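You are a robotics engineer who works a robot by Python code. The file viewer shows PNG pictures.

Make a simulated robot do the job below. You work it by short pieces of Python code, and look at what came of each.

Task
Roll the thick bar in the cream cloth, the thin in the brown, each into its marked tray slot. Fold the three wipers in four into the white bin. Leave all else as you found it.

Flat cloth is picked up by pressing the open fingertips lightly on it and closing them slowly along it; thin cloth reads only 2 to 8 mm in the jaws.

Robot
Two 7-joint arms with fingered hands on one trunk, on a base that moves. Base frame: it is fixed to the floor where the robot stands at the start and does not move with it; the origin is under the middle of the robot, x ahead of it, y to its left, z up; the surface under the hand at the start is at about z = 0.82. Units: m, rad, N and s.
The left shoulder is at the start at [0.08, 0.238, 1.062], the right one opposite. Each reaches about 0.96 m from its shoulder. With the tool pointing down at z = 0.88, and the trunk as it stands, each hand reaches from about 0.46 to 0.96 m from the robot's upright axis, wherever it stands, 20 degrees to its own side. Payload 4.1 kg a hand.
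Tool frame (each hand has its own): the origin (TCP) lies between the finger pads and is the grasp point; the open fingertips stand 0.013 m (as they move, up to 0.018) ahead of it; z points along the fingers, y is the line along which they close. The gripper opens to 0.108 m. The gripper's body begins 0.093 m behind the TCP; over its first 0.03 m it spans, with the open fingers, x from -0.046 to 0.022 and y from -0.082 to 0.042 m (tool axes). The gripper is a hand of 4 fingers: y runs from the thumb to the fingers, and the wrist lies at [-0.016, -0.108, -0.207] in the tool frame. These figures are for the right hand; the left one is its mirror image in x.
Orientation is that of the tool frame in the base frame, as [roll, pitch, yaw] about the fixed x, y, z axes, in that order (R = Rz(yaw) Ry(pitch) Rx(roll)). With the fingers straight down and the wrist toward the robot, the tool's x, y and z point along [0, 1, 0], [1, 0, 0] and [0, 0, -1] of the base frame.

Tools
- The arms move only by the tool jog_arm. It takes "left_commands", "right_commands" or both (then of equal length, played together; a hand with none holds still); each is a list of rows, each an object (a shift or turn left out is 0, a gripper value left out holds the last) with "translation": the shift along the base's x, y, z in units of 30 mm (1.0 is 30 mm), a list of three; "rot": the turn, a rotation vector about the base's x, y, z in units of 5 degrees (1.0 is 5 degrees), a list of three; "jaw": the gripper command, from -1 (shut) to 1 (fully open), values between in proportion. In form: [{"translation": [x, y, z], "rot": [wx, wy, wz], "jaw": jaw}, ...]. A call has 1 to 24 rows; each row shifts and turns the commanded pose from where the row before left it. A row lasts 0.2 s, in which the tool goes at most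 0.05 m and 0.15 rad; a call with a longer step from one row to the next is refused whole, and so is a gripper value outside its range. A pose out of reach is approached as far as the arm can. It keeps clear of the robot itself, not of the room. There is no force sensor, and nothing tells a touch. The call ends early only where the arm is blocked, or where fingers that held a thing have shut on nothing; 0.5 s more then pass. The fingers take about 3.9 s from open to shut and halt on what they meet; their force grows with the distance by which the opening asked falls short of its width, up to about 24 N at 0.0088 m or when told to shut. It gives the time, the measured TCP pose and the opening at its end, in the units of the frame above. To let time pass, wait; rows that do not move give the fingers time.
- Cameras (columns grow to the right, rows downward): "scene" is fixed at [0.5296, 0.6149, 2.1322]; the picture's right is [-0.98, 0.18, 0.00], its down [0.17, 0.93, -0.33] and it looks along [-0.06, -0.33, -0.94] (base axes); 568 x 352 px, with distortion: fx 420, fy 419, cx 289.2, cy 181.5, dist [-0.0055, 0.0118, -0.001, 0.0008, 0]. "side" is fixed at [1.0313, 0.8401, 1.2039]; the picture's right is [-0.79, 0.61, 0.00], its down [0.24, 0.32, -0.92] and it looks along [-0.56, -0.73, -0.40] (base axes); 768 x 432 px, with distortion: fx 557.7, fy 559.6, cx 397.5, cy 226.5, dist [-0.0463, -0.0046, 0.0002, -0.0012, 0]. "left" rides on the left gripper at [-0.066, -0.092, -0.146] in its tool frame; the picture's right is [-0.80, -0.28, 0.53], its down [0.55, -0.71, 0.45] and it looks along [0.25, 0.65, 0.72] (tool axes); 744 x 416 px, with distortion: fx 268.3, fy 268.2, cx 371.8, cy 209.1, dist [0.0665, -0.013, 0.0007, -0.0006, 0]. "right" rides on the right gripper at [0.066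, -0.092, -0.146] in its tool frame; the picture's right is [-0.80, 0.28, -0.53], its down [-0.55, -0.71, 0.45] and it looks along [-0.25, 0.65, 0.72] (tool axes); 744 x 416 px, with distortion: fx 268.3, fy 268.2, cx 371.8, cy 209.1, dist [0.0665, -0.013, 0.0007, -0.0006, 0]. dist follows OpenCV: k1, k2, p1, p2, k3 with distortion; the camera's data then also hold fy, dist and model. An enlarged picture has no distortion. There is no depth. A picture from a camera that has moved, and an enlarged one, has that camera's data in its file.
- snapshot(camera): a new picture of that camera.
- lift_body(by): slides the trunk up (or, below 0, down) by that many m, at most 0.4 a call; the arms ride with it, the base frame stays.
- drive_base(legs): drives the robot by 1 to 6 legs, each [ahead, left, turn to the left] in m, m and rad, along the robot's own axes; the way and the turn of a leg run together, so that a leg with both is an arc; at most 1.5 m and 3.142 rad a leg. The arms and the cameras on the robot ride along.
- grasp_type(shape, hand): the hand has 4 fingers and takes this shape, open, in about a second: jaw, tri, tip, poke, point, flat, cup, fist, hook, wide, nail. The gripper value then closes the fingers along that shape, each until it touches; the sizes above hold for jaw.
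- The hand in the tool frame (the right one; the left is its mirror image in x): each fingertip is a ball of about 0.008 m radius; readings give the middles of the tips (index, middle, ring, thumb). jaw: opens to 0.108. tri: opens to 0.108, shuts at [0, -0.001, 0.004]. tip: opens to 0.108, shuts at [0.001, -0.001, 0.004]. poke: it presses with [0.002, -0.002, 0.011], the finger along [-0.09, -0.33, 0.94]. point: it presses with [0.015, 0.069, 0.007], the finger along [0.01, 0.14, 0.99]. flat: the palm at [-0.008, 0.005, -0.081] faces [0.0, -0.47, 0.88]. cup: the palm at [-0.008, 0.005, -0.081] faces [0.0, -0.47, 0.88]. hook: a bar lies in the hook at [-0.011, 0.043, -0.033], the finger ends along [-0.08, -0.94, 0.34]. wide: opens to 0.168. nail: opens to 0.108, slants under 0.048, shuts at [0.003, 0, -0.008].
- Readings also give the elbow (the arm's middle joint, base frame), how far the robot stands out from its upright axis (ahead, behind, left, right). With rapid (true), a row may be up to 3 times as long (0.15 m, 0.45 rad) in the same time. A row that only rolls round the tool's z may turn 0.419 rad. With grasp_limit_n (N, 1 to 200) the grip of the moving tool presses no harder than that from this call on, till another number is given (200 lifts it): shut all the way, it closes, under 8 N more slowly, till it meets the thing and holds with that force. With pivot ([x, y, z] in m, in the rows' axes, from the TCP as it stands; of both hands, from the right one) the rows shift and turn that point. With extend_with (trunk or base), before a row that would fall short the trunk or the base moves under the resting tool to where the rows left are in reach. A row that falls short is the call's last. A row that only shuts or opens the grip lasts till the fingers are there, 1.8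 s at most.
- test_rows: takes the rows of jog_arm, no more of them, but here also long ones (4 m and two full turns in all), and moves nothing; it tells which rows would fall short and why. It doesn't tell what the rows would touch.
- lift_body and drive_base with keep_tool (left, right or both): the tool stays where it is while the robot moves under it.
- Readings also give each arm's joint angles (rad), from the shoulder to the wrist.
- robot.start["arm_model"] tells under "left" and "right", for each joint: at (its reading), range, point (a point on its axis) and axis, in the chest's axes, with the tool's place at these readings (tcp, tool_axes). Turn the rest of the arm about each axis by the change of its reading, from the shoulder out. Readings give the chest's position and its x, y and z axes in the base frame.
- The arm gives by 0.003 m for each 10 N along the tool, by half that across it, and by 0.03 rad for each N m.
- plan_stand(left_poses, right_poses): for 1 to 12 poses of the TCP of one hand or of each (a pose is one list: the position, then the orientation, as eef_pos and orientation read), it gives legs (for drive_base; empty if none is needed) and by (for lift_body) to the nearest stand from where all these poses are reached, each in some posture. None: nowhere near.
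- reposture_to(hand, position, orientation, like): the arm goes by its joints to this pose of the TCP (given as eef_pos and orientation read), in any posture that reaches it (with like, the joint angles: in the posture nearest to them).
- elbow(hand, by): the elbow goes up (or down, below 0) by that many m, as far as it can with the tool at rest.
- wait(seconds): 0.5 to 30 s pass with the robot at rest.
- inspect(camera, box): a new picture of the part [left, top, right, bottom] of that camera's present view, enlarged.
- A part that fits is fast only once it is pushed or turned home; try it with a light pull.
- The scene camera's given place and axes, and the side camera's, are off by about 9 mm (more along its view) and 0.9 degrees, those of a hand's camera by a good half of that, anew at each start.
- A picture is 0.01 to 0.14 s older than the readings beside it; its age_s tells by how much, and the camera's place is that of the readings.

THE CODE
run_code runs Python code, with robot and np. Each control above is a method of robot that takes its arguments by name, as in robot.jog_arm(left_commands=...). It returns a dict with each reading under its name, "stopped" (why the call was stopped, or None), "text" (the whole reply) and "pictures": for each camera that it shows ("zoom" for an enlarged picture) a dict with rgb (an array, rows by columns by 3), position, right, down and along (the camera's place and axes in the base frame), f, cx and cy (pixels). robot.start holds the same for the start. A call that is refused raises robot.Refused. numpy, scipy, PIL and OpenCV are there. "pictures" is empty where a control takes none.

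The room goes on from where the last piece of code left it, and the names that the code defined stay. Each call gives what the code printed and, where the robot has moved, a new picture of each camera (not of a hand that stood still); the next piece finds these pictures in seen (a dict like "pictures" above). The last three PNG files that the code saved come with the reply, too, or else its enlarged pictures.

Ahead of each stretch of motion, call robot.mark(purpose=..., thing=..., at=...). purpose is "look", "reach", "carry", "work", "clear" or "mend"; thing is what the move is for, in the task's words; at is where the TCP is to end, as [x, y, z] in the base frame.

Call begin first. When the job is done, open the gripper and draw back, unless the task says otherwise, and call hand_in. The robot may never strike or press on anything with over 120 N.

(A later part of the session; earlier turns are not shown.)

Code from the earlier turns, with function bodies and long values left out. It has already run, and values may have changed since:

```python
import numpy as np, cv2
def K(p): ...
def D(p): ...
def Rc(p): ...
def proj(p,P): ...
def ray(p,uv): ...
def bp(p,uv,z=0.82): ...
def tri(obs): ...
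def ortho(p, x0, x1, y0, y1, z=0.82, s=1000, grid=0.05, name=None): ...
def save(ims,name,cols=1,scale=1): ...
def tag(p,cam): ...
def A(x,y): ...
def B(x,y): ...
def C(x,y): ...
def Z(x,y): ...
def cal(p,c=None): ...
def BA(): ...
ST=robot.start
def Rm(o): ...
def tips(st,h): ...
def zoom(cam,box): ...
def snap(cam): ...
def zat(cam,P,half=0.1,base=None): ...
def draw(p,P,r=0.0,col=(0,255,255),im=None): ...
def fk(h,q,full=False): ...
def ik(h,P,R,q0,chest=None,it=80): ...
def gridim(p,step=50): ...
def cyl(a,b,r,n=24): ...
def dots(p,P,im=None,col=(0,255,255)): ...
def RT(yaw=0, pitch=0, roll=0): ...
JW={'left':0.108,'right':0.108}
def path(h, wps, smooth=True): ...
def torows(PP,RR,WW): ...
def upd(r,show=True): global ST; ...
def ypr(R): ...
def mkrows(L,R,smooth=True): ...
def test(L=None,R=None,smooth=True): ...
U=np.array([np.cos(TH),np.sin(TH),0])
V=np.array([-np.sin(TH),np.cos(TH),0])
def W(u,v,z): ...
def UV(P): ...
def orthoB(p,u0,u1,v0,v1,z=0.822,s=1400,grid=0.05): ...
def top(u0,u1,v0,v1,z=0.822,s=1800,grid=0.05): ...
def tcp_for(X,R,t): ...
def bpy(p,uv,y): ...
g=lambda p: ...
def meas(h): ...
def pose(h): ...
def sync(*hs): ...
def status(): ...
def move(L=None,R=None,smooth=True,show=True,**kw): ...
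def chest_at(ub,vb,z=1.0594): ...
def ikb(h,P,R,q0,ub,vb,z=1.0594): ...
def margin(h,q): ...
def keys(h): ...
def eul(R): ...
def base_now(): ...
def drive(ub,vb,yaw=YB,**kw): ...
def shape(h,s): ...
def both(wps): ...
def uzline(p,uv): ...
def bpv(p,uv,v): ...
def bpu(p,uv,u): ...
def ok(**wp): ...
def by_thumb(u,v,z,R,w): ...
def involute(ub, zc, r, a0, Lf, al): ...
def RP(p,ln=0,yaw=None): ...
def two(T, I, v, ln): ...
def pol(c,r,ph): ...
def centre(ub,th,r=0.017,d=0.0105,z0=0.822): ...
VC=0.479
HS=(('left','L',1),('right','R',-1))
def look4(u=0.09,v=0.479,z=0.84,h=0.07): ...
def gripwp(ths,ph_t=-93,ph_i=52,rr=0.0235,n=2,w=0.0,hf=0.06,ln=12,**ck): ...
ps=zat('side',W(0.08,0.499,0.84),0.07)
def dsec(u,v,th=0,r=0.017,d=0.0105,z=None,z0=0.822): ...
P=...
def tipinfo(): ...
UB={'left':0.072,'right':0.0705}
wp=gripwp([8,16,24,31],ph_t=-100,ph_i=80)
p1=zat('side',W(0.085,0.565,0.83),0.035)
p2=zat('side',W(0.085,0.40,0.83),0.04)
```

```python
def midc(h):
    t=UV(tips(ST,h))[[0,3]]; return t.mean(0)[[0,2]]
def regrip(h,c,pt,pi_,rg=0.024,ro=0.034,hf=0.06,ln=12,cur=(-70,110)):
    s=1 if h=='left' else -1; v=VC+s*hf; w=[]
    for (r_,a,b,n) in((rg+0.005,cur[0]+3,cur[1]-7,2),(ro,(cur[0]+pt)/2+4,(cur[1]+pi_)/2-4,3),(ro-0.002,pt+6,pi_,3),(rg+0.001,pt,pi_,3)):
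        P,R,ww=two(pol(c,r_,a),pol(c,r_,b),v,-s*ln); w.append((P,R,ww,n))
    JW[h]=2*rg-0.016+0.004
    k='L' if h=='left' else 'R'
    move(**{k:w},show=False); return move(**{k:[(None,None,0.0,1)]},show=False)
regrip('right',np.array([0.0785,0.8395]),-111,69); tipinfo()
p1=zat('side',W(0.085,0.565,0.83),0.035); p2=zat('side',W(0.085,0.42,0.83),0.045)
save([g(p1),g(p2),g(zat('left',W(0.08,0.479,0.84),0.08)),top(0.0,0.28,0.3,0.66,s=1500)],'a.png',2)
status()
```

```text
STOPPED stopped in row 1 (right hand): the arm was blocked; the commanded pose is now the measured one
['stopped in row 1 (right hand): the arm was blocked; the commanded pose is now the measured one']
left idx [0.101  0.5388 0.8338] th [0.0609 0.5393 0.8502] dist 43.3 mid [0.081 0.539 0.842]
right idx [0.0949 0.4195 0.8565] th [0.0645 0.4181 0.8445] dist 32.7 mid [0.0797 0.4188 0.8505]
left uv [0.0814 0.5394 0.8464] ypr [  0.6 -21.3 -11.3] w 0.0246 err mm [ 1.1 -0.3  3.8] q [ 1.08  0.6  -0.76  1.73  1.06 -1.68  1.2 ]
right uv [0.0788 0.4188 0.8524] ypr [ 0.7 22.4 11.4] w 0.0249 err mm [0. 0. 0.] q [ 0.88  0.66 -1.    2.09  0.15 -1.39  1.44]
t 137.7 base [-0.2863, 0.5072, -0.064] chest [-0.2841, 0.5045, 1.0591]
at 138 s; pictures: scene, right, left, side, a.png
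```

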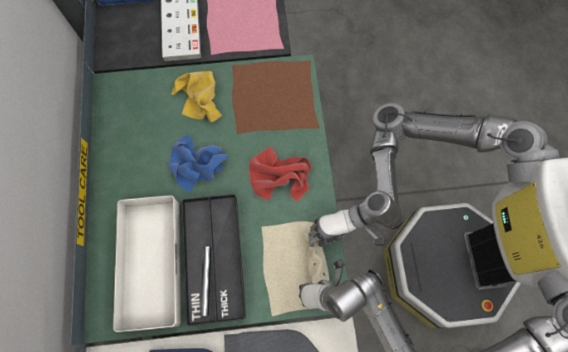

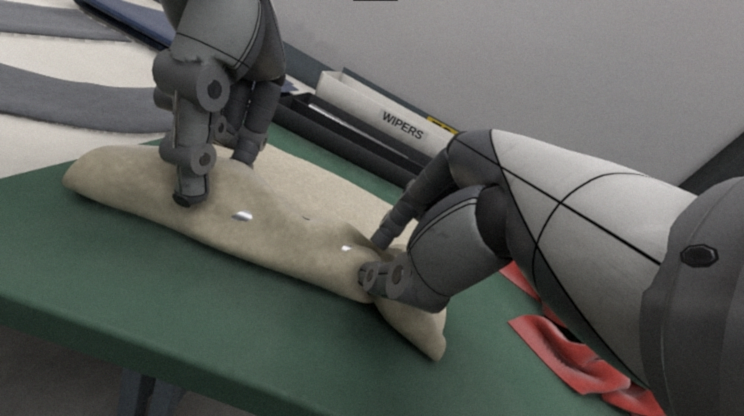

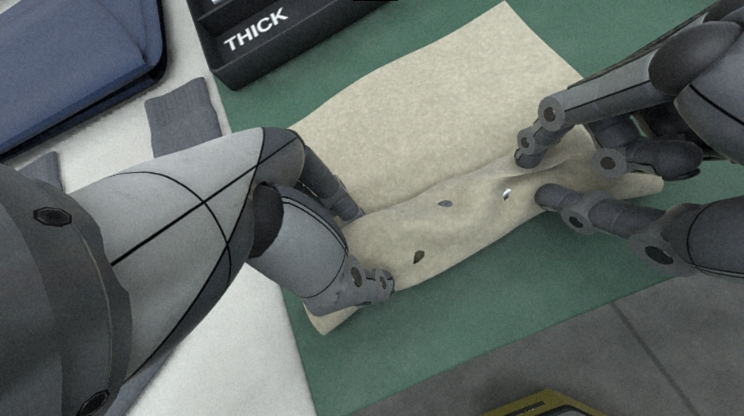

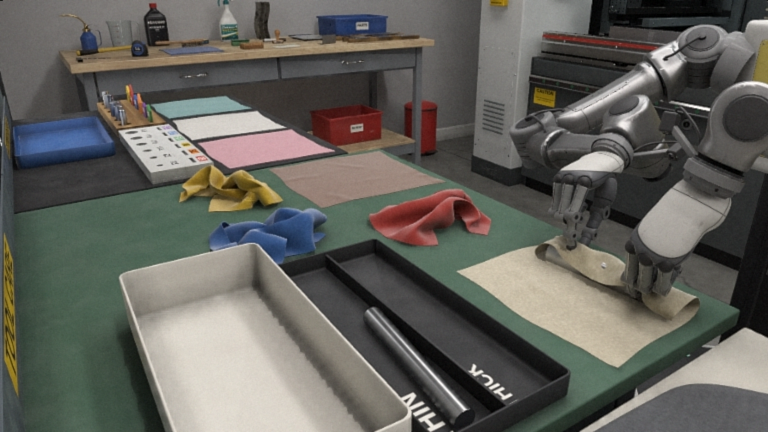

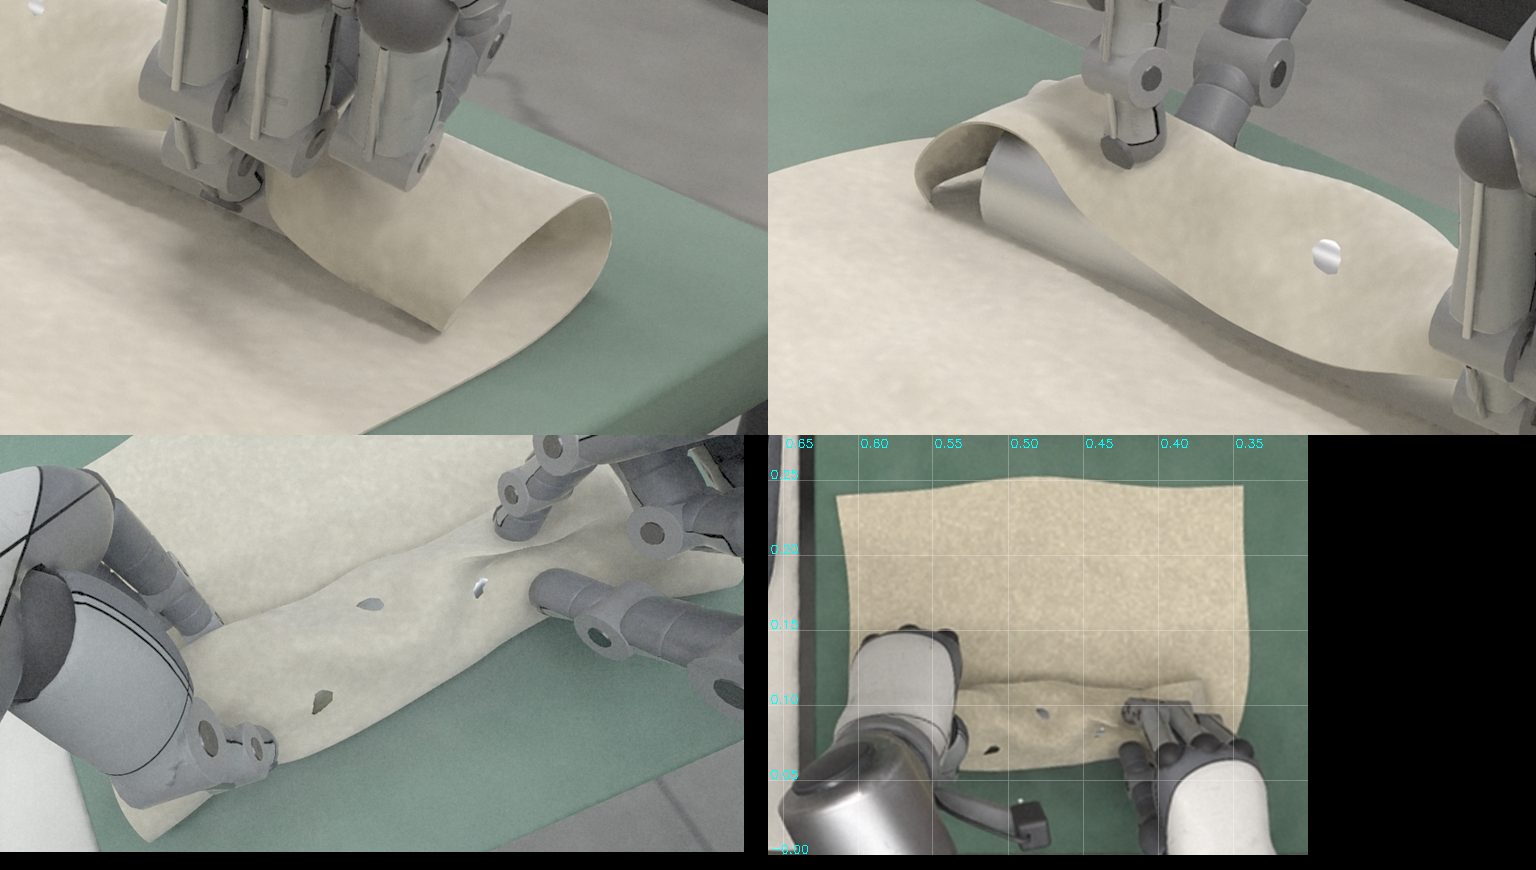

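```python
robot.mark(purpose='mend',thing='cream cloth',at=W(0.12,0.55,0.90).tolist())
sync(); JW['left']=0.03; JW['right']=0.025
PL,RL_=pose('left'); PR,RR_=pose('right')
r=move(L=[(PL+0.003*U+[0,0,0.003],None,0.038,2),(PL+0.008*U+[0,0,0.02],None,0.046,2),(W(0.14,0.56,0.905),RP(0,-5),0.06,4)],
       R=[(PR+0.004*U+[0,0,0.005],None,0.034,2),(PR+0.008*U+[0,0,0.022],None,0.044,2),(W(0.14,0.40,0.905),RP(0,5),0.06,4)],smooth=False)
save([g(zat('side',W(0.09,0.5,0.83),0.075)),g(zat('right',W(0.09,0.479,0.84),0.1)),g(zat('left',W(0.09,0.479,0.84),0.1)),top(0.0,0.30,0.3,0.66,s=1450)],'a.png',2)
```

```text
left uv [0.1399 0.5602 0.905 ] ypr [-3.8  0.1 -5. ] w 0.0583 err mm [-0.1  0.2  0. ] q [ 1.14  0.65 -0.83  1.78  0.77 -1.58  1.14]
right uv [0.1394 0.4005 0.9045] ypr [-3.7 -0.4  5.2] w 0.057 err mm [-0.6  0.5 -0.5] q [ 1.19  0.63 -0.89  1.76  0.79 -1.56  1.2 ]
t 140.5 base [-0.2864, 0.5072, -0.064] chest [-0.2837, 0.5047, 1.0589]
at 141 s; pictures: scene, right, left, side, a.png
```

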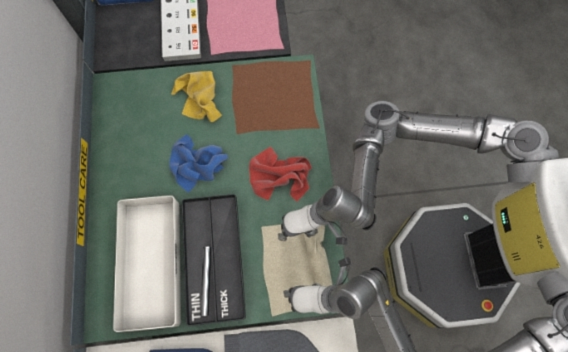

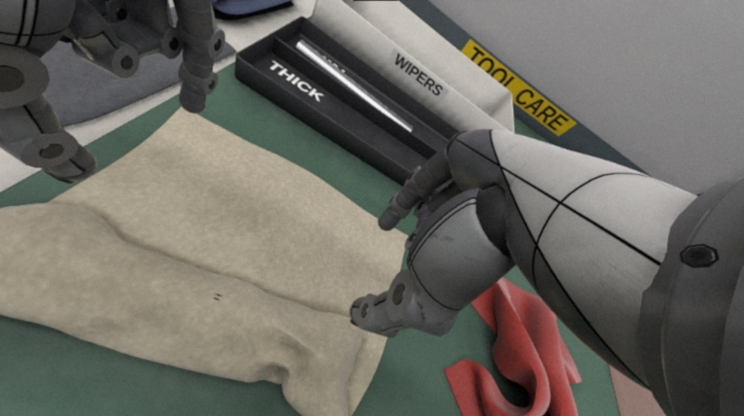

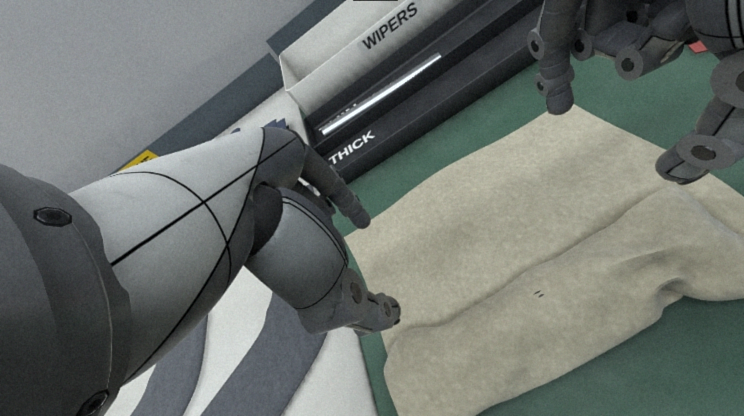

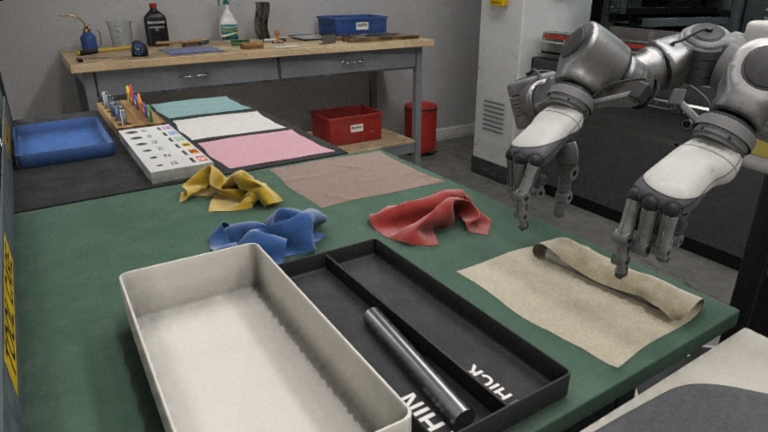

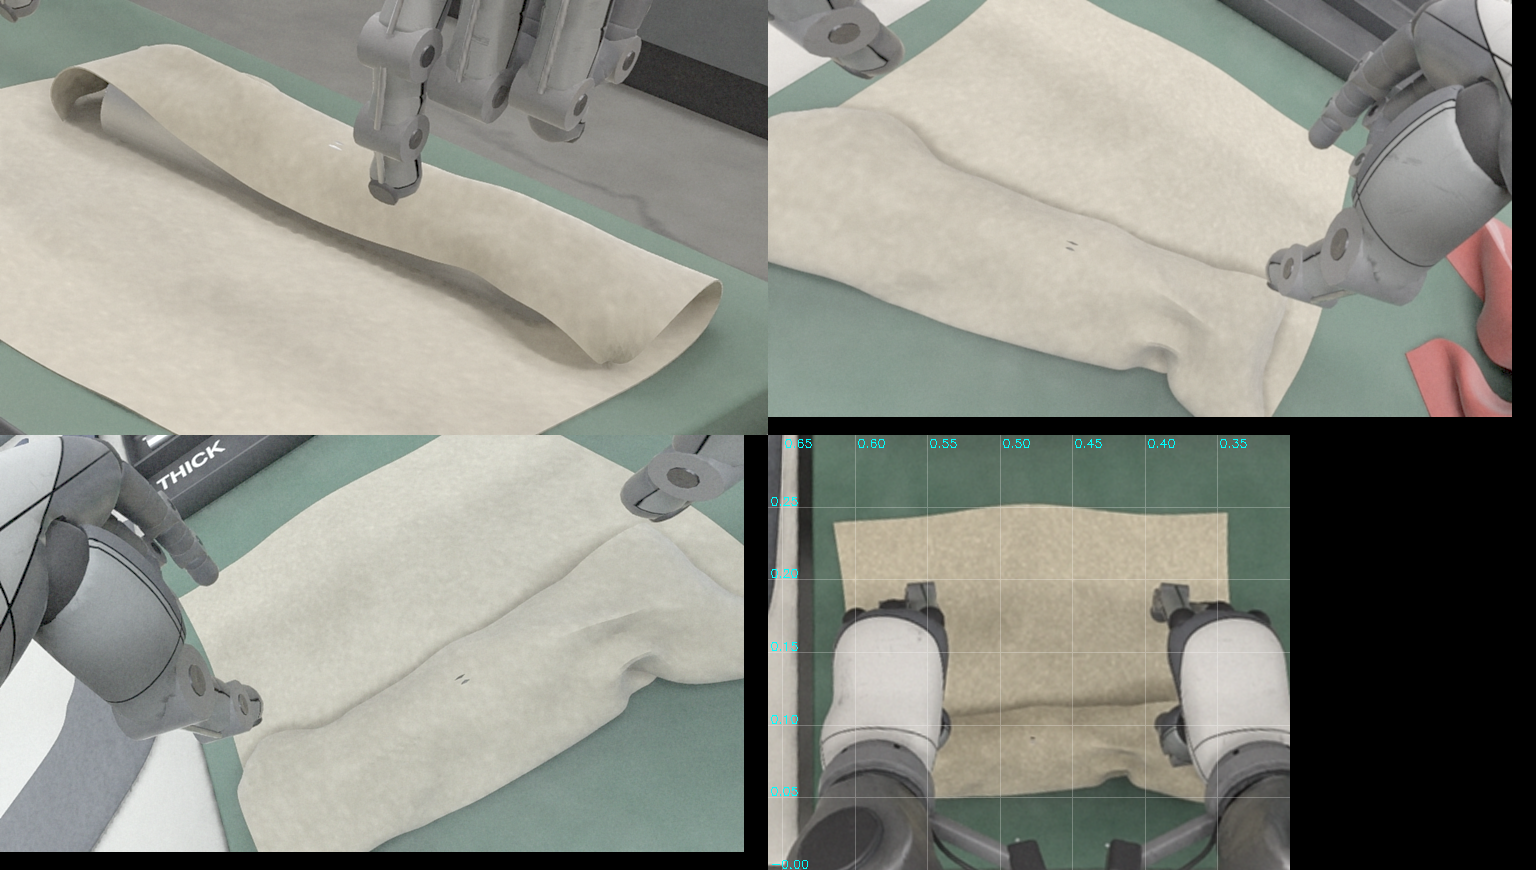

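```python
ps=zat('side',W(0.09,0.5,0.83),0.075); print('bar front corner',UV(bp(cal(ps),[(102,130),(300,238),(520,322)],0.822)))
R0=RP(0)
def ridge(ui,v,w0=0.036,z=0.8322):
    ut=ui-w0-0.016
    f=lambda w,zz=z:W(ut+w/2+0.008,v,zz)
    return [(f(w0,0.86),R0,w0,6),(f(w0),R0,w0,4)],[(f(0.014),R0,0.014,6),(f(0.002),R0,0.0,1),(None,None,0.0,3)]
aL,bL=ridge(0.2335,0.592); aR,bR=ridge(0.2375,0.365)
robot.mark(purpose='reach',thing='cream cloth',at=aL[-1][0].tolist())
if ok(L=aL,R=aR):
    r=move(L=aL,R=aR); tipinfo()
    s0=g(zat('side',W(0.21,0.58,0.83),0.045))
    r=move(L=bL,R=bR,smooth=False); tipinfo()
save([s0,g(zat('side',W(0.2,0.58,0.83),0.045)),g(zat('side',W(0.2,0.37,0.83),0.05)),g(zat('right',W(0.2,0.37,0.83),0.05))],'a.png',2)
```

```text
bar front corner [[0.1103 0.3891 0.822 ]
 [0.1147 0.4874 0.822 ]
 [0.099  0.5643 0.822 ]]
every row is in reach
left fingertips at the last pose, as now bent (base frame): [[0.554, 0.574, 0.827], [0.513, 0.586, 0.883], [0.511, 0.604, 0.892], [0.479, 0.584, 0.829]]
right fingertips at the last pose, as now bent (base frame): [[0.542, 0.347, 0.827], [0.501, 0.341, 0.883], [0.496, 0.323, 0.892], [0.468, 0.348, 0.829]]
left uv [0.208  0.5922 0.8333] ypr [-4.   0.4 -0.1] w 0.0352 err mm [0.5 0.2 1.1] q [ 1.13  0.6  -0.92  1.48  0.7  -1.37  0.99]
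right uv [0.2116 0.3657 0.8329] ypr [-3.8  0.1  0. ] w 0.0392 err mm [0.2 0.6 0.7] q [ 1.17  0.56 -0.97  1.44  0.71 -1.36  1.02]
t 143.0 base [-0.2864, 0.5072, -0.064] chest [-0.2841, 0.5046, 1.0597]
left idx [0.2329 0.5921 0.83  ] th [0.1823 0.5939 0.8303] dist 50.6 mid [0.2076 0.593  0.8302]
right idx [0.2372 0.3658 0.8295] th [0.1855 0.3639 0.83  ] dist 51.7 mid [0.2114 0.3648 0.8298]
left uv [0.1904 0.5921 0.8323] ypr [-4.   0.3 -0.1] w 0.007 err mm [-0.1  0.1  0.1] q [ 1.1   0.62 -0.92  1.55  0.69 -1.4   1.02]
right uv [0.1942 0.365  0.8338] ypr [-3.9  0.   0. ] w 0.0 err mm [-0.3  0.   1.6] q [ 1.16  0.6  -0.98  1.52  0.71 -1.39  1.07]
t 145.5 base [-0.2864, 0.5072, -0.064] chest [-0.2843, 0.5046, 1.0603]
left idx [0.1964 0.5898 0.8311] th [0.1807 0.5911 0.8304] dist 15.8 mid [0.1886 0.5904 0.8308]
right idx [0.201  0.3675 0.8291] th [0.1884 0.3657 0.8297] dist 12.7 mid [0.1947 0.3666 0.8294]
at 145 s; pictures: scene, right, left, side, a.png
```

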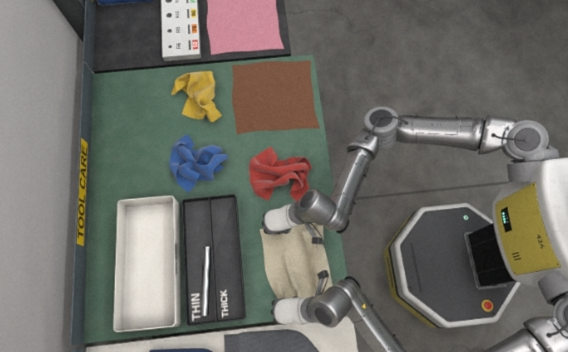

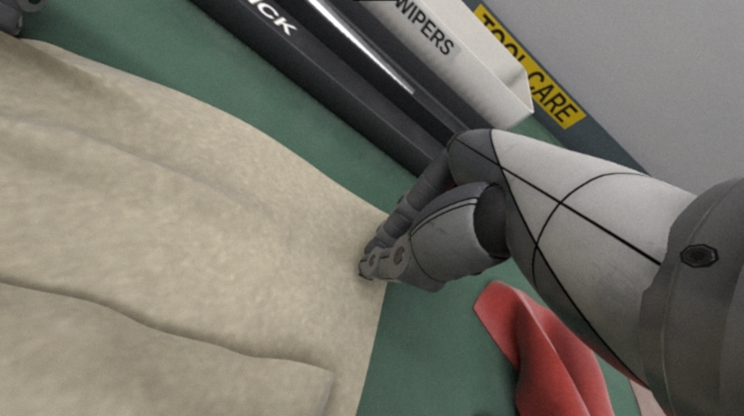

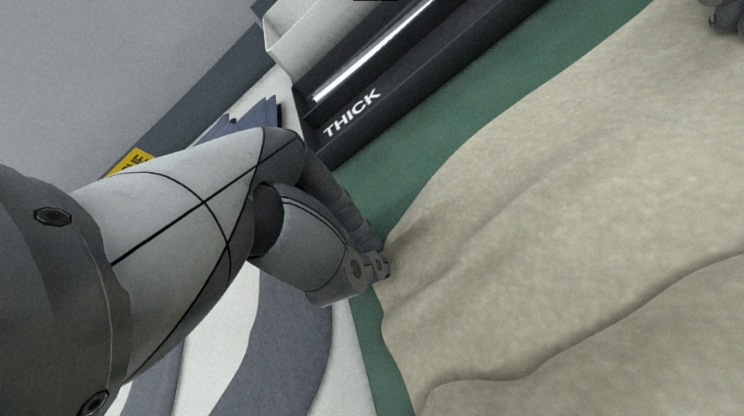

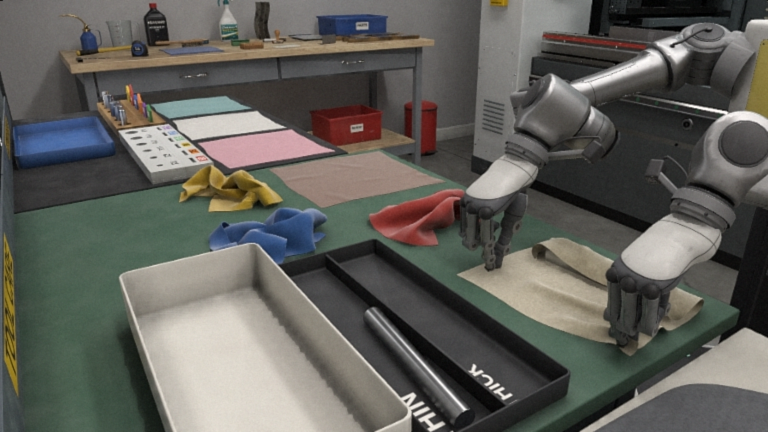

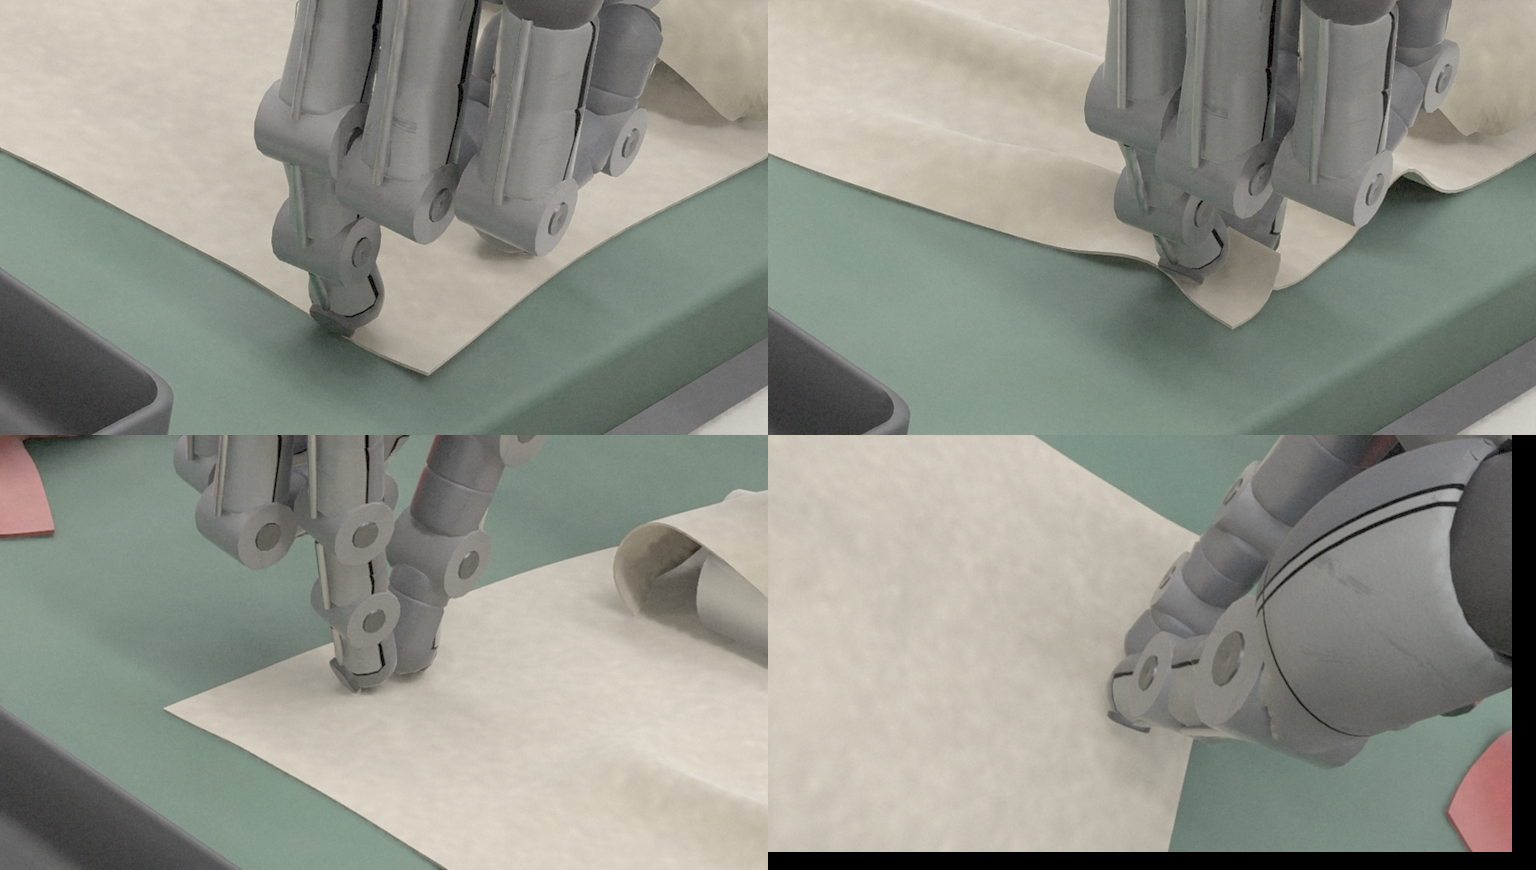

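```python
robot.mark(purpose='mend',thing='cream cloth',at=W(0.212,0.364,0.832).tolist())
w0=0.052; ui=0.242; uc=ui-w0/2-0.008
r=move(R=[(W(0.196,0.365,0.842),R0,0.015,2),(W(uc,0.364,0.841),R0,w0,7),(W(uc,0.364,0.8315),R0,w0,3)],smooth=False); tipinfo()
s0=g(zat('side',W(0.21,0.37,0.83),0.045))
r=move(R=[(W(uc+0.004,0.364,0.8315),R0,0.014,8),(W(uc+0.005,0.364,0.8325),R0,0.0,1),(None,None,0.0,3)],smooth=False); tipinfo()
save([s0,g(zat('side',W(0.21,0.37,0.83),0.045)),g(zat('left',W(0.2,0.37,0.83),0.05)),g(zat('right',W(0.2,0.37,0.83),0.05))],'a.png',2)
```

```text
left uv [0.1904 0.5923 0.8324] ypr [-4.   0.3 -0.1] w 0.0044 err mm [-0.1  0.3  0.2] q [ 1.1   0.62 -0.92  1.56  0.69 -1.4   1.02]
right uv [0.2081 0.3642 0.833 ] ypr [-3.9  0.1  0. ] w 0.0515 err mm [0.2 0.2 1.5] q [ 1.17  0.58 -0.98  1.46  0.71 -1.36  1.04]
t 148.4 base [-0.2864, 0.5072, -0.064] chest [-0.2842, 0.5047, 1.0603]
left idx [0.196  0.5903 0.8296] th [0.1807 0.5913 0.8305] dist 15.4 mid [0.1884 0.5908 0.83  ]
right idx [0.2418 0.3635 0.8296] th [0.1742 0.3617 0.8306] dist 67.6 mid [0.208  0.3626 0.8301]
left uv [0.1906 0.5923 0.8323] ypr [-4.   0.3 -0.1] w 0.0044 err mm [0.1 0.2 0.1] q [ 1.11  0.62 -0.92  1.56  0.69 -1.4   1.02]
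right uv [0.2124 0.3646 0.832 ] ypr [-3.8 -0.1  0. ] w 0.0088 err mm [-0.5  0.6 -0.5] q [ 1.18  0.57 -0.98  1.44  0.72 -1.36  1.03]
t 152.4 base [-0.2864, 0.5072, -0.064] chest [-0.2838, 0.5047, 1.0603]
left idx [0.1962 0.5902 0.8295] th [0.1809 0.5912 0.8304] dist 15.4 mid [0.1886 0.5907 0.83  ]
right idx [0.2187 0.3666 0.8287] th [0.2046 0.3657 0.8303] dist 14.2 mid [0.2116 0.3661 0.8295]
at 152 s; pictures: scene, right, side, a.png
```

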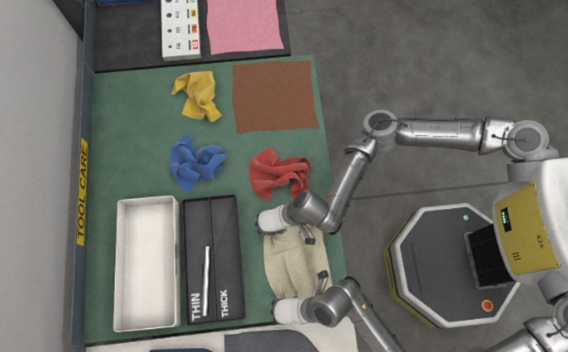

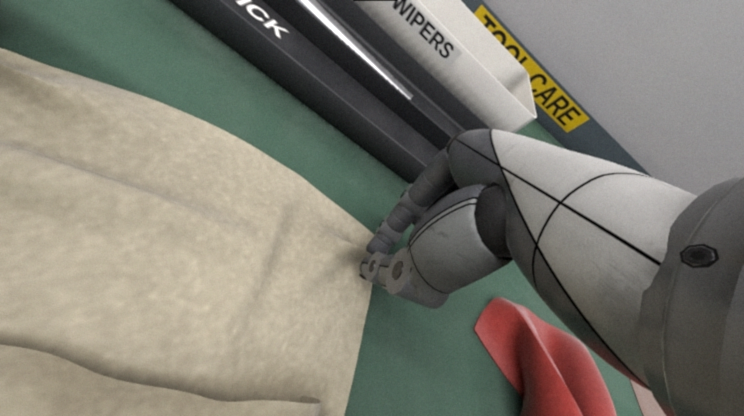

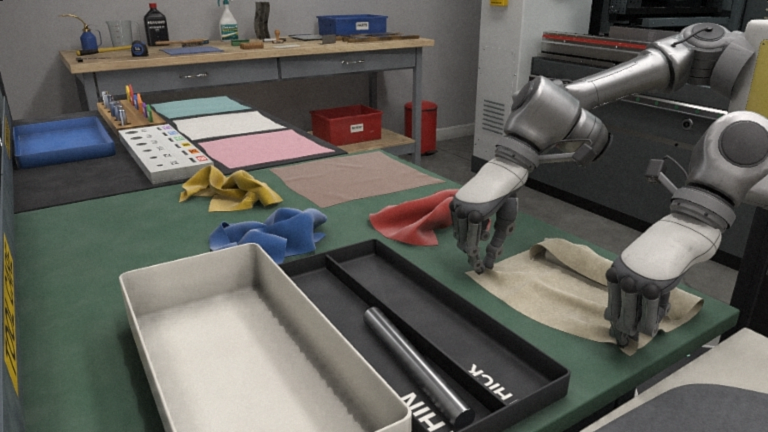

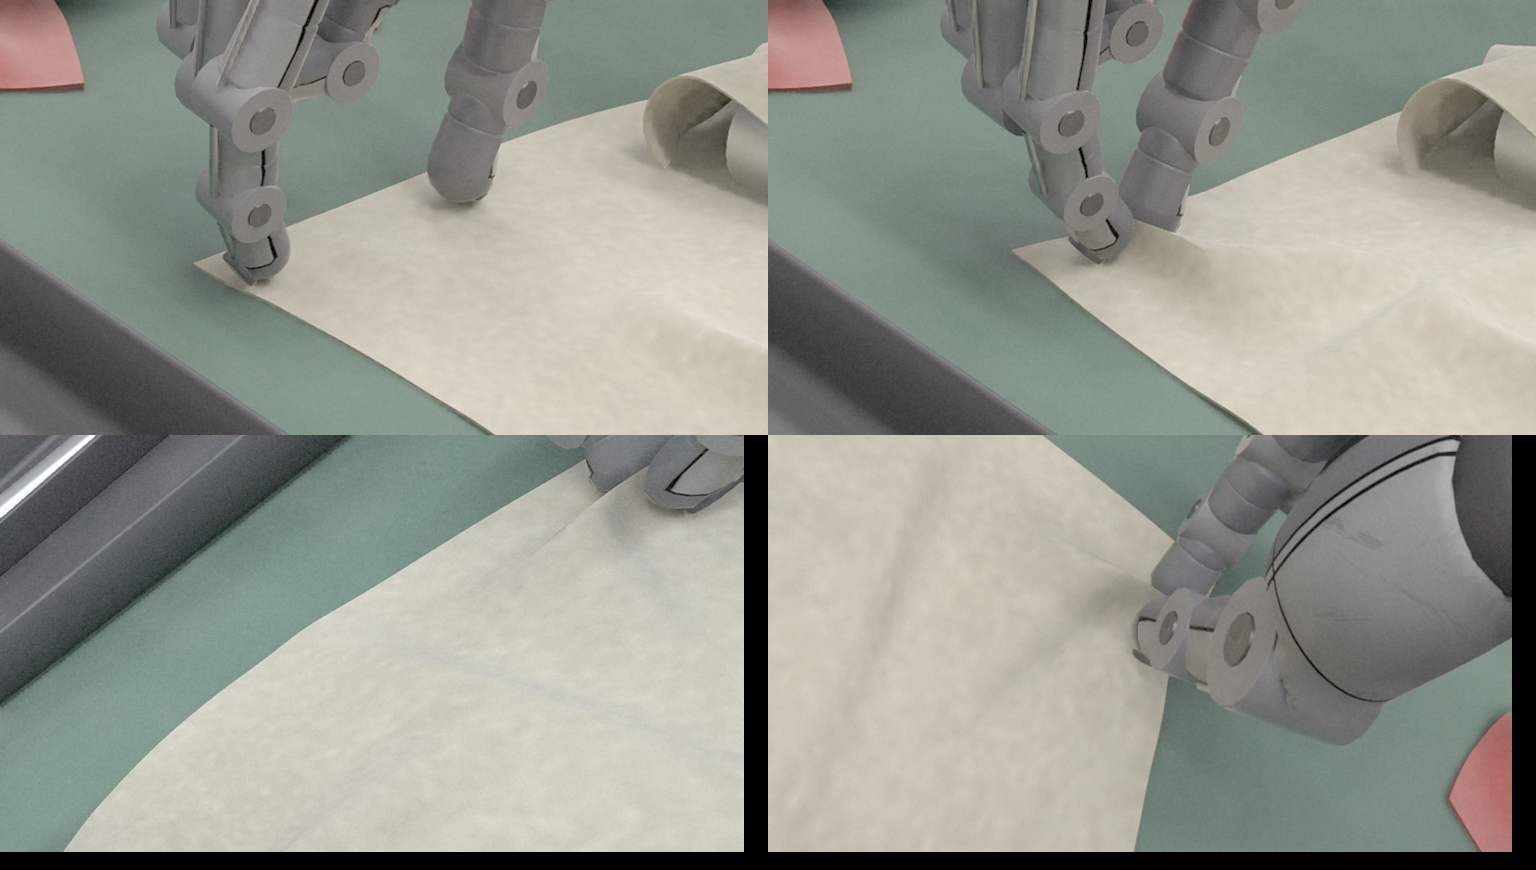

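```python
def invF(ub,zc,r,a0,Lf,al):
    q=involute(0,zc,r,a0,Lf,al); return np.array([ub-q[0],q[1]])
def flipwp(als,ps_,n=3):
    wp={}
    for h,k,v,ubar,Lf in(('left','L',0.591,0.078,0.110),('right','R',0.366,0.096,0.098)):
        wp[k]=[]
        for al,p in zip(als,ps_):
            q=invF(ubar,0.8335,0.020,53,Lf,al); R=RP(p); wp[k].append((W(q[0],v,q[1])-R@np.array([0,0,0.004]),R,0.0,n))
    return wp
wp=flipwp([22,45,70],[-3,-6,-6])
robot.mark(purpose='work',thing='cream cloth',at=flipwp([195],[50])['L'][0][0].tolist())
if ok(**wp): r=move(**wp); tipinfo()
save([g(zat('side',W(0.12,0.5,0.87),0.09)),g(zat('right',W(0.12,0.42,0.89),0.09))],'a.png',2)
```

```text
every row is in reach
left fingertips at the last pose, as now bent (base frame): [[0.447, 0.578, 0.925], [0.448, 0.589, 0.993], [0.448, 0.608, 1.0], [0.433, 0.58, 0.928]]
right fingertips at the last pose, as now bent (base frame): [[0.447, 0.356, 0.913], [0.445, 0.346, 0.981], [0.441, 0.328, 0.988], [0.432, 0.356, 0.916]]
left uv [0.1334 0.5911 0.9284] ypr [-4.  -5.8  0.1] w 0.0044 err mm [ 0.6  0.1 -0. ] q [ 1.22  0.69 -0.82  1.73  0.91 -1.68  1.06]
right uv [0.1457 0.3654 0.9166] ypr [-3.9 -6.3  0. ] w 0.0062 err mm [-1.  -0.5 -0.6] q [ 1.25  0.65 -0.88  1.66  0.92 -1.64  1.09]
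t 155.4 base [-0.2864, 0.5072, -0.064] chest [-0.2837, 0.5045, 1.0599]
left idx [0.1387 0.5891 0.925 ] th [0.1236 0.5901 0.9276] dist 15.4 mid [0.1312 0.5896 0.9263]
right idx [0.153  0.3678 0.9127] th [0.138  0.3664 0.9154] dist 15.3 mid [0.1455 0.3671 0.914 ]
at 157 s; pictures: scene, right, left, side, a.png
```

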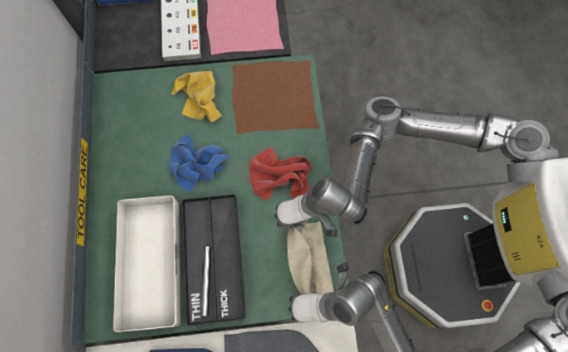

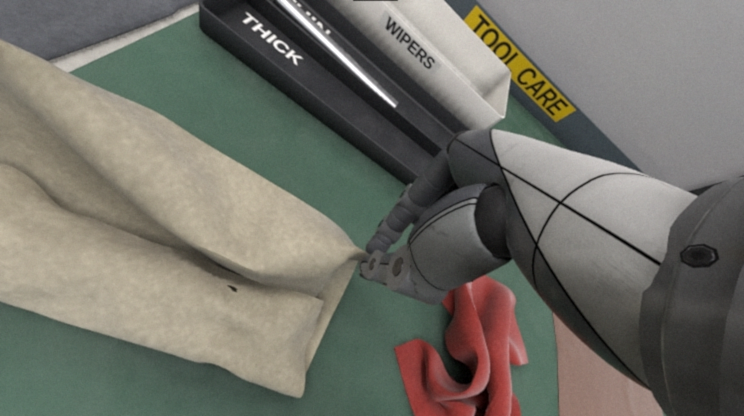

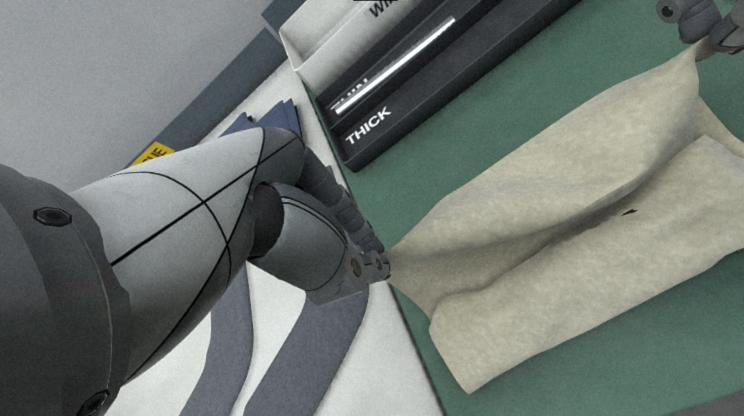

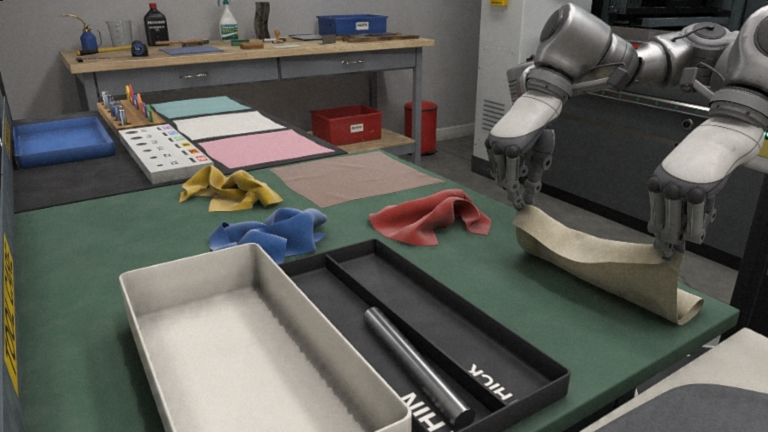

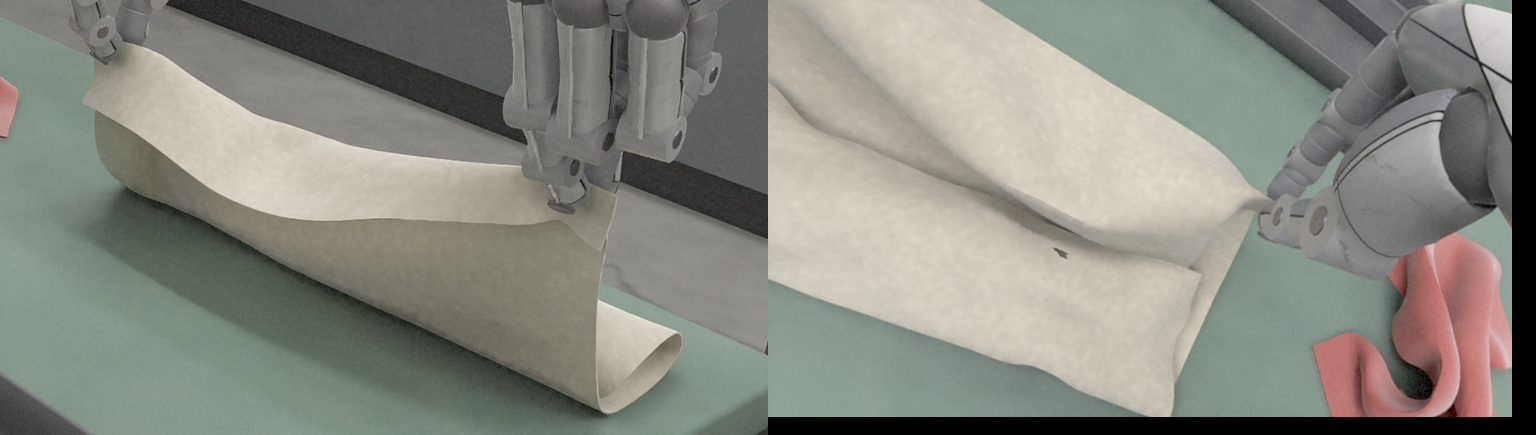

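```python
wp=flipwp([92,118,145,170,190],[2,16,30,42,48])
for k,s in(('L',1),('R',-1)): wp[k]=[(P+s*0.006*V,R,w,n) for P,R,w,n in wp[k]]
print(UV(wp['L'][-1][0]),UV(wp['R'][-1][0]))
if ok(**wp): r=move(**wp); tipinfo()
look4(0.06,0.479,0.84,0.08)
```

```text
[0.0103 0.597  0.8451] [0.0401 0.36   0.8472]
every row is in reach
left fingertips at the last pose, as now bent (base frame): [[0.326, 0.592, 0.847], [0.272, 0.607, 0.887], [0.267, 0.626, 0.89], [0.316, 0.594, 0.837]]
right fingertips at the last pose, as now bent (base frame): [[0.341, 0.357, 0.851], [0.285, 0.35, 0.888], [0.276, 0.333, 0.891], [0.33, 0.357, 0.84]]
left uv [0.0105 0.5967 0.8456] ypr [-4.2 48.1  0.3] w 0.0015 err mm [ 0.1 -0.3  0.5] q [ 0.67  0.81 -1.22  2.23 -0.61 -1.46  1.55]
right uv [0.0391 0.3598 0.847 ] ypr [-4.1 47.5 -0.1] w 0.0059 err mm [-1.1 -0.1 -0.2] q [ 0.77  0.77 -1.26  2.15 -0.54 -1.48  1.59]
t 166.0 base [-0.2864, 0.5072, -0.064] chest [-0.2853, 0.5048, 1.0595]
left idx [0.0163 0.5947 0.8479] th [0.0063 0.5961 0.8369] dist 14.9 mid [0.0113 0.5954 0.8424]
right idx [0.0458 0.3618 0.8505] th [0.0359 0.3611 0.8399] dist 14.5 mid [0.0408 0.3614 0.8452]
at 170 s; pictures: scene, right, left, side, a.png
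```

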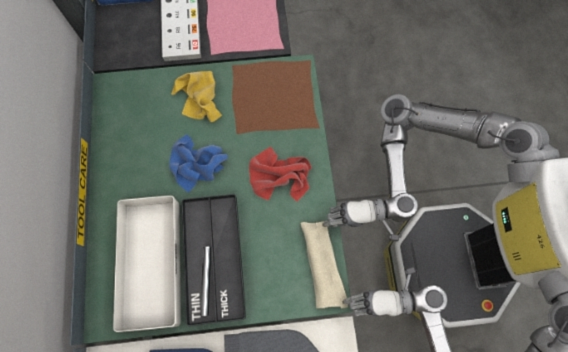

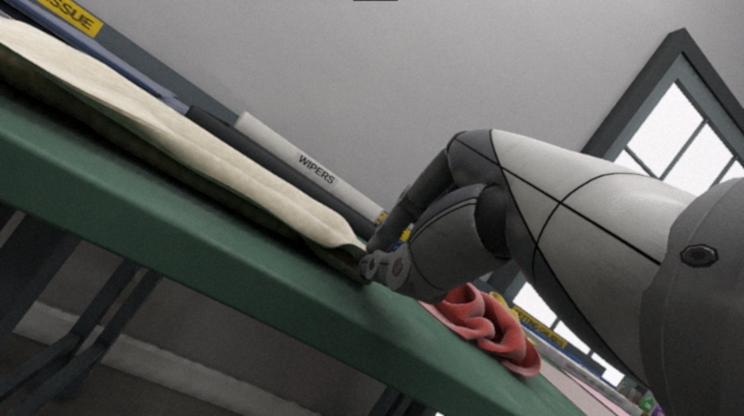

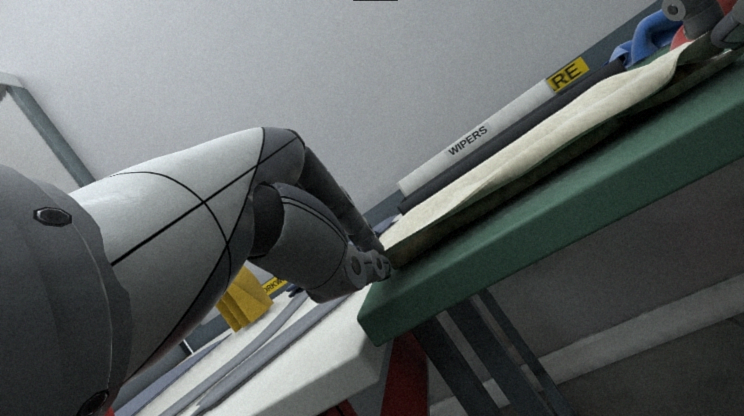

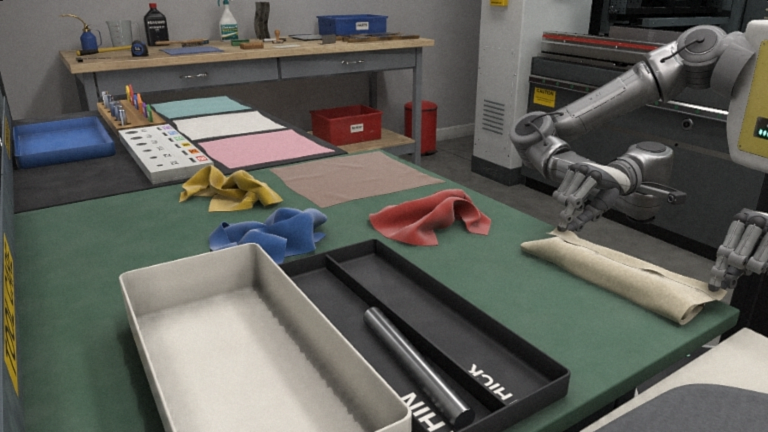

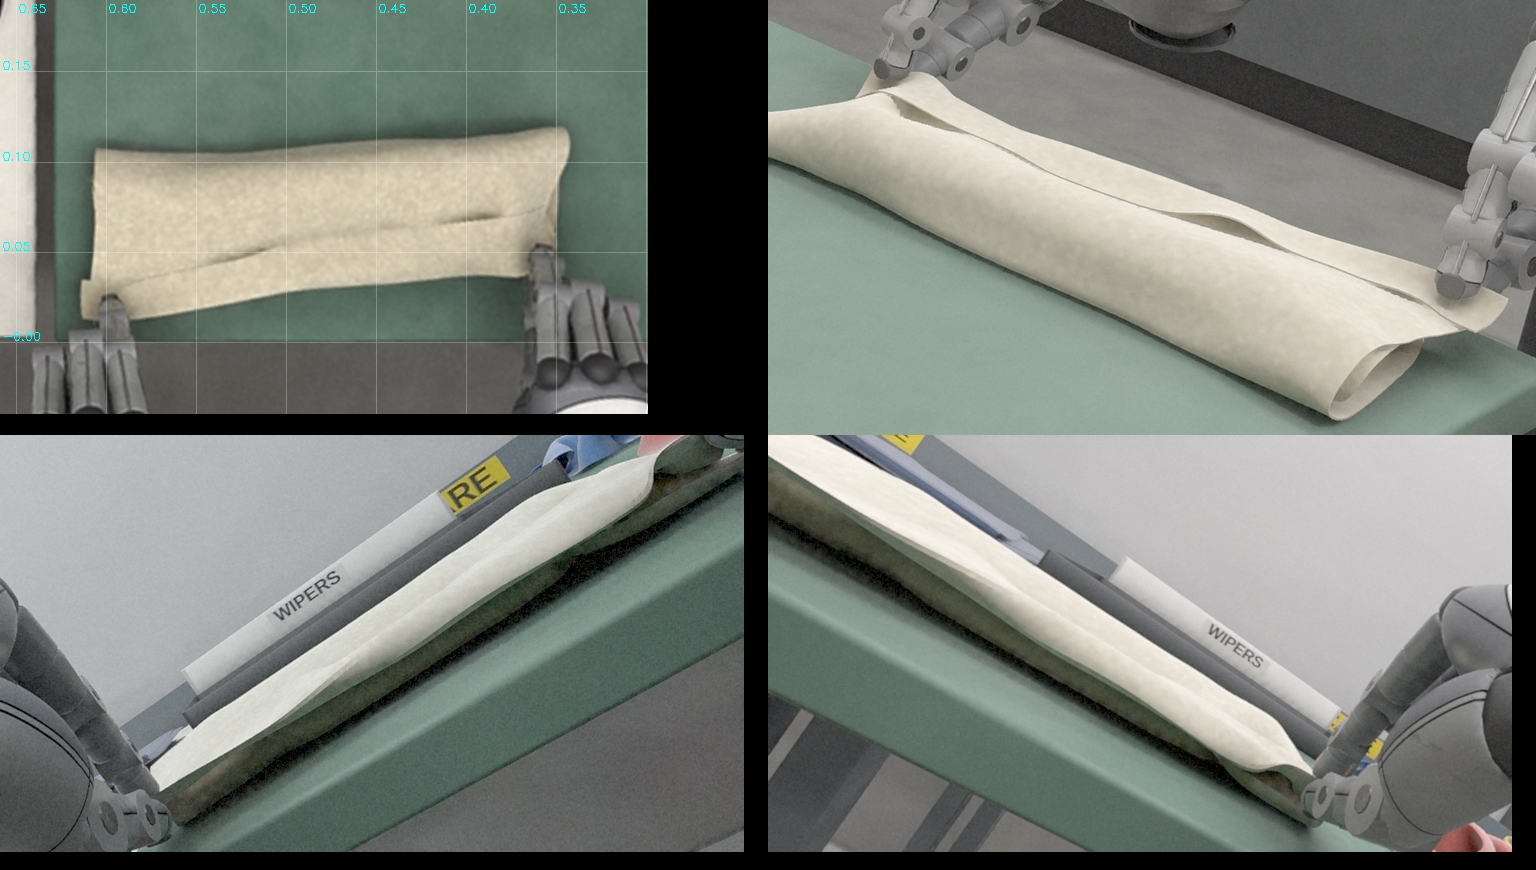

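```python
wp={}
for h,k,s in HS:
    t=UV(tips(ST,h))[3]; R=RP(48); v=UV(pose(h)[0])[1]
    wp[k]=[(by_thumb(t[0]-0.003,v,t[2]-0.002,R,0.03),R,0.03,6),(by_thumb(t[0]-0.04,v,t[2]-0.003,R,0.045),R,0.045,4),(W(-0.02,VC+s*0.09,0.90),RP(25,-s*5),0.056,4)]
robot.mark(purpose='clear',thing='cream cloth',at=wp['L'][-1][0].tolist())
if ok(**wp): r=move(**wp,smooth=False)
look4(0.06,0.479,0.84,0.08)
```

```text
every row is in reach
left fingertips at the last pose, as now bent (base frame): [[0.294, 0.566, 0.9], [0.261, 0.585, 0.956], [0.258, 0.604, 0.96], [0.281, 0.568, 0.894]]
right fingertips at the last pose, as now bent (base frame): [[0.283, 0.391, 0.9], [0.247, 0.376, 0.956], [0.241, 0.358, 0.96], [0.269, 0.39, 0.895]]
left uv [-0.0192  0.5682  0.8999] ypr [-6.  25.2 -4.4] w 0.0548 err mm [ 0.7 -0.9 -0.1] q [ 0.84  0.74 -0.99  2.46  0.09 -1.75  1.4 ]
right uv [-0.0194  0.3882  0.8995] ypr [-1.9 24.9  4.6] w 0.0541 err mm [ 0.6 -0.9 -0.5] q [ 0.9   0.71 -1.04  2.44  0.1  -1.79  1.45]
t 175.0 base [-0.2864, 0.5072, -0.064] chest [-0.2851, 0.5047, 1.0599]
at 175 s; pictures: scene, right, left, side, a.png
```

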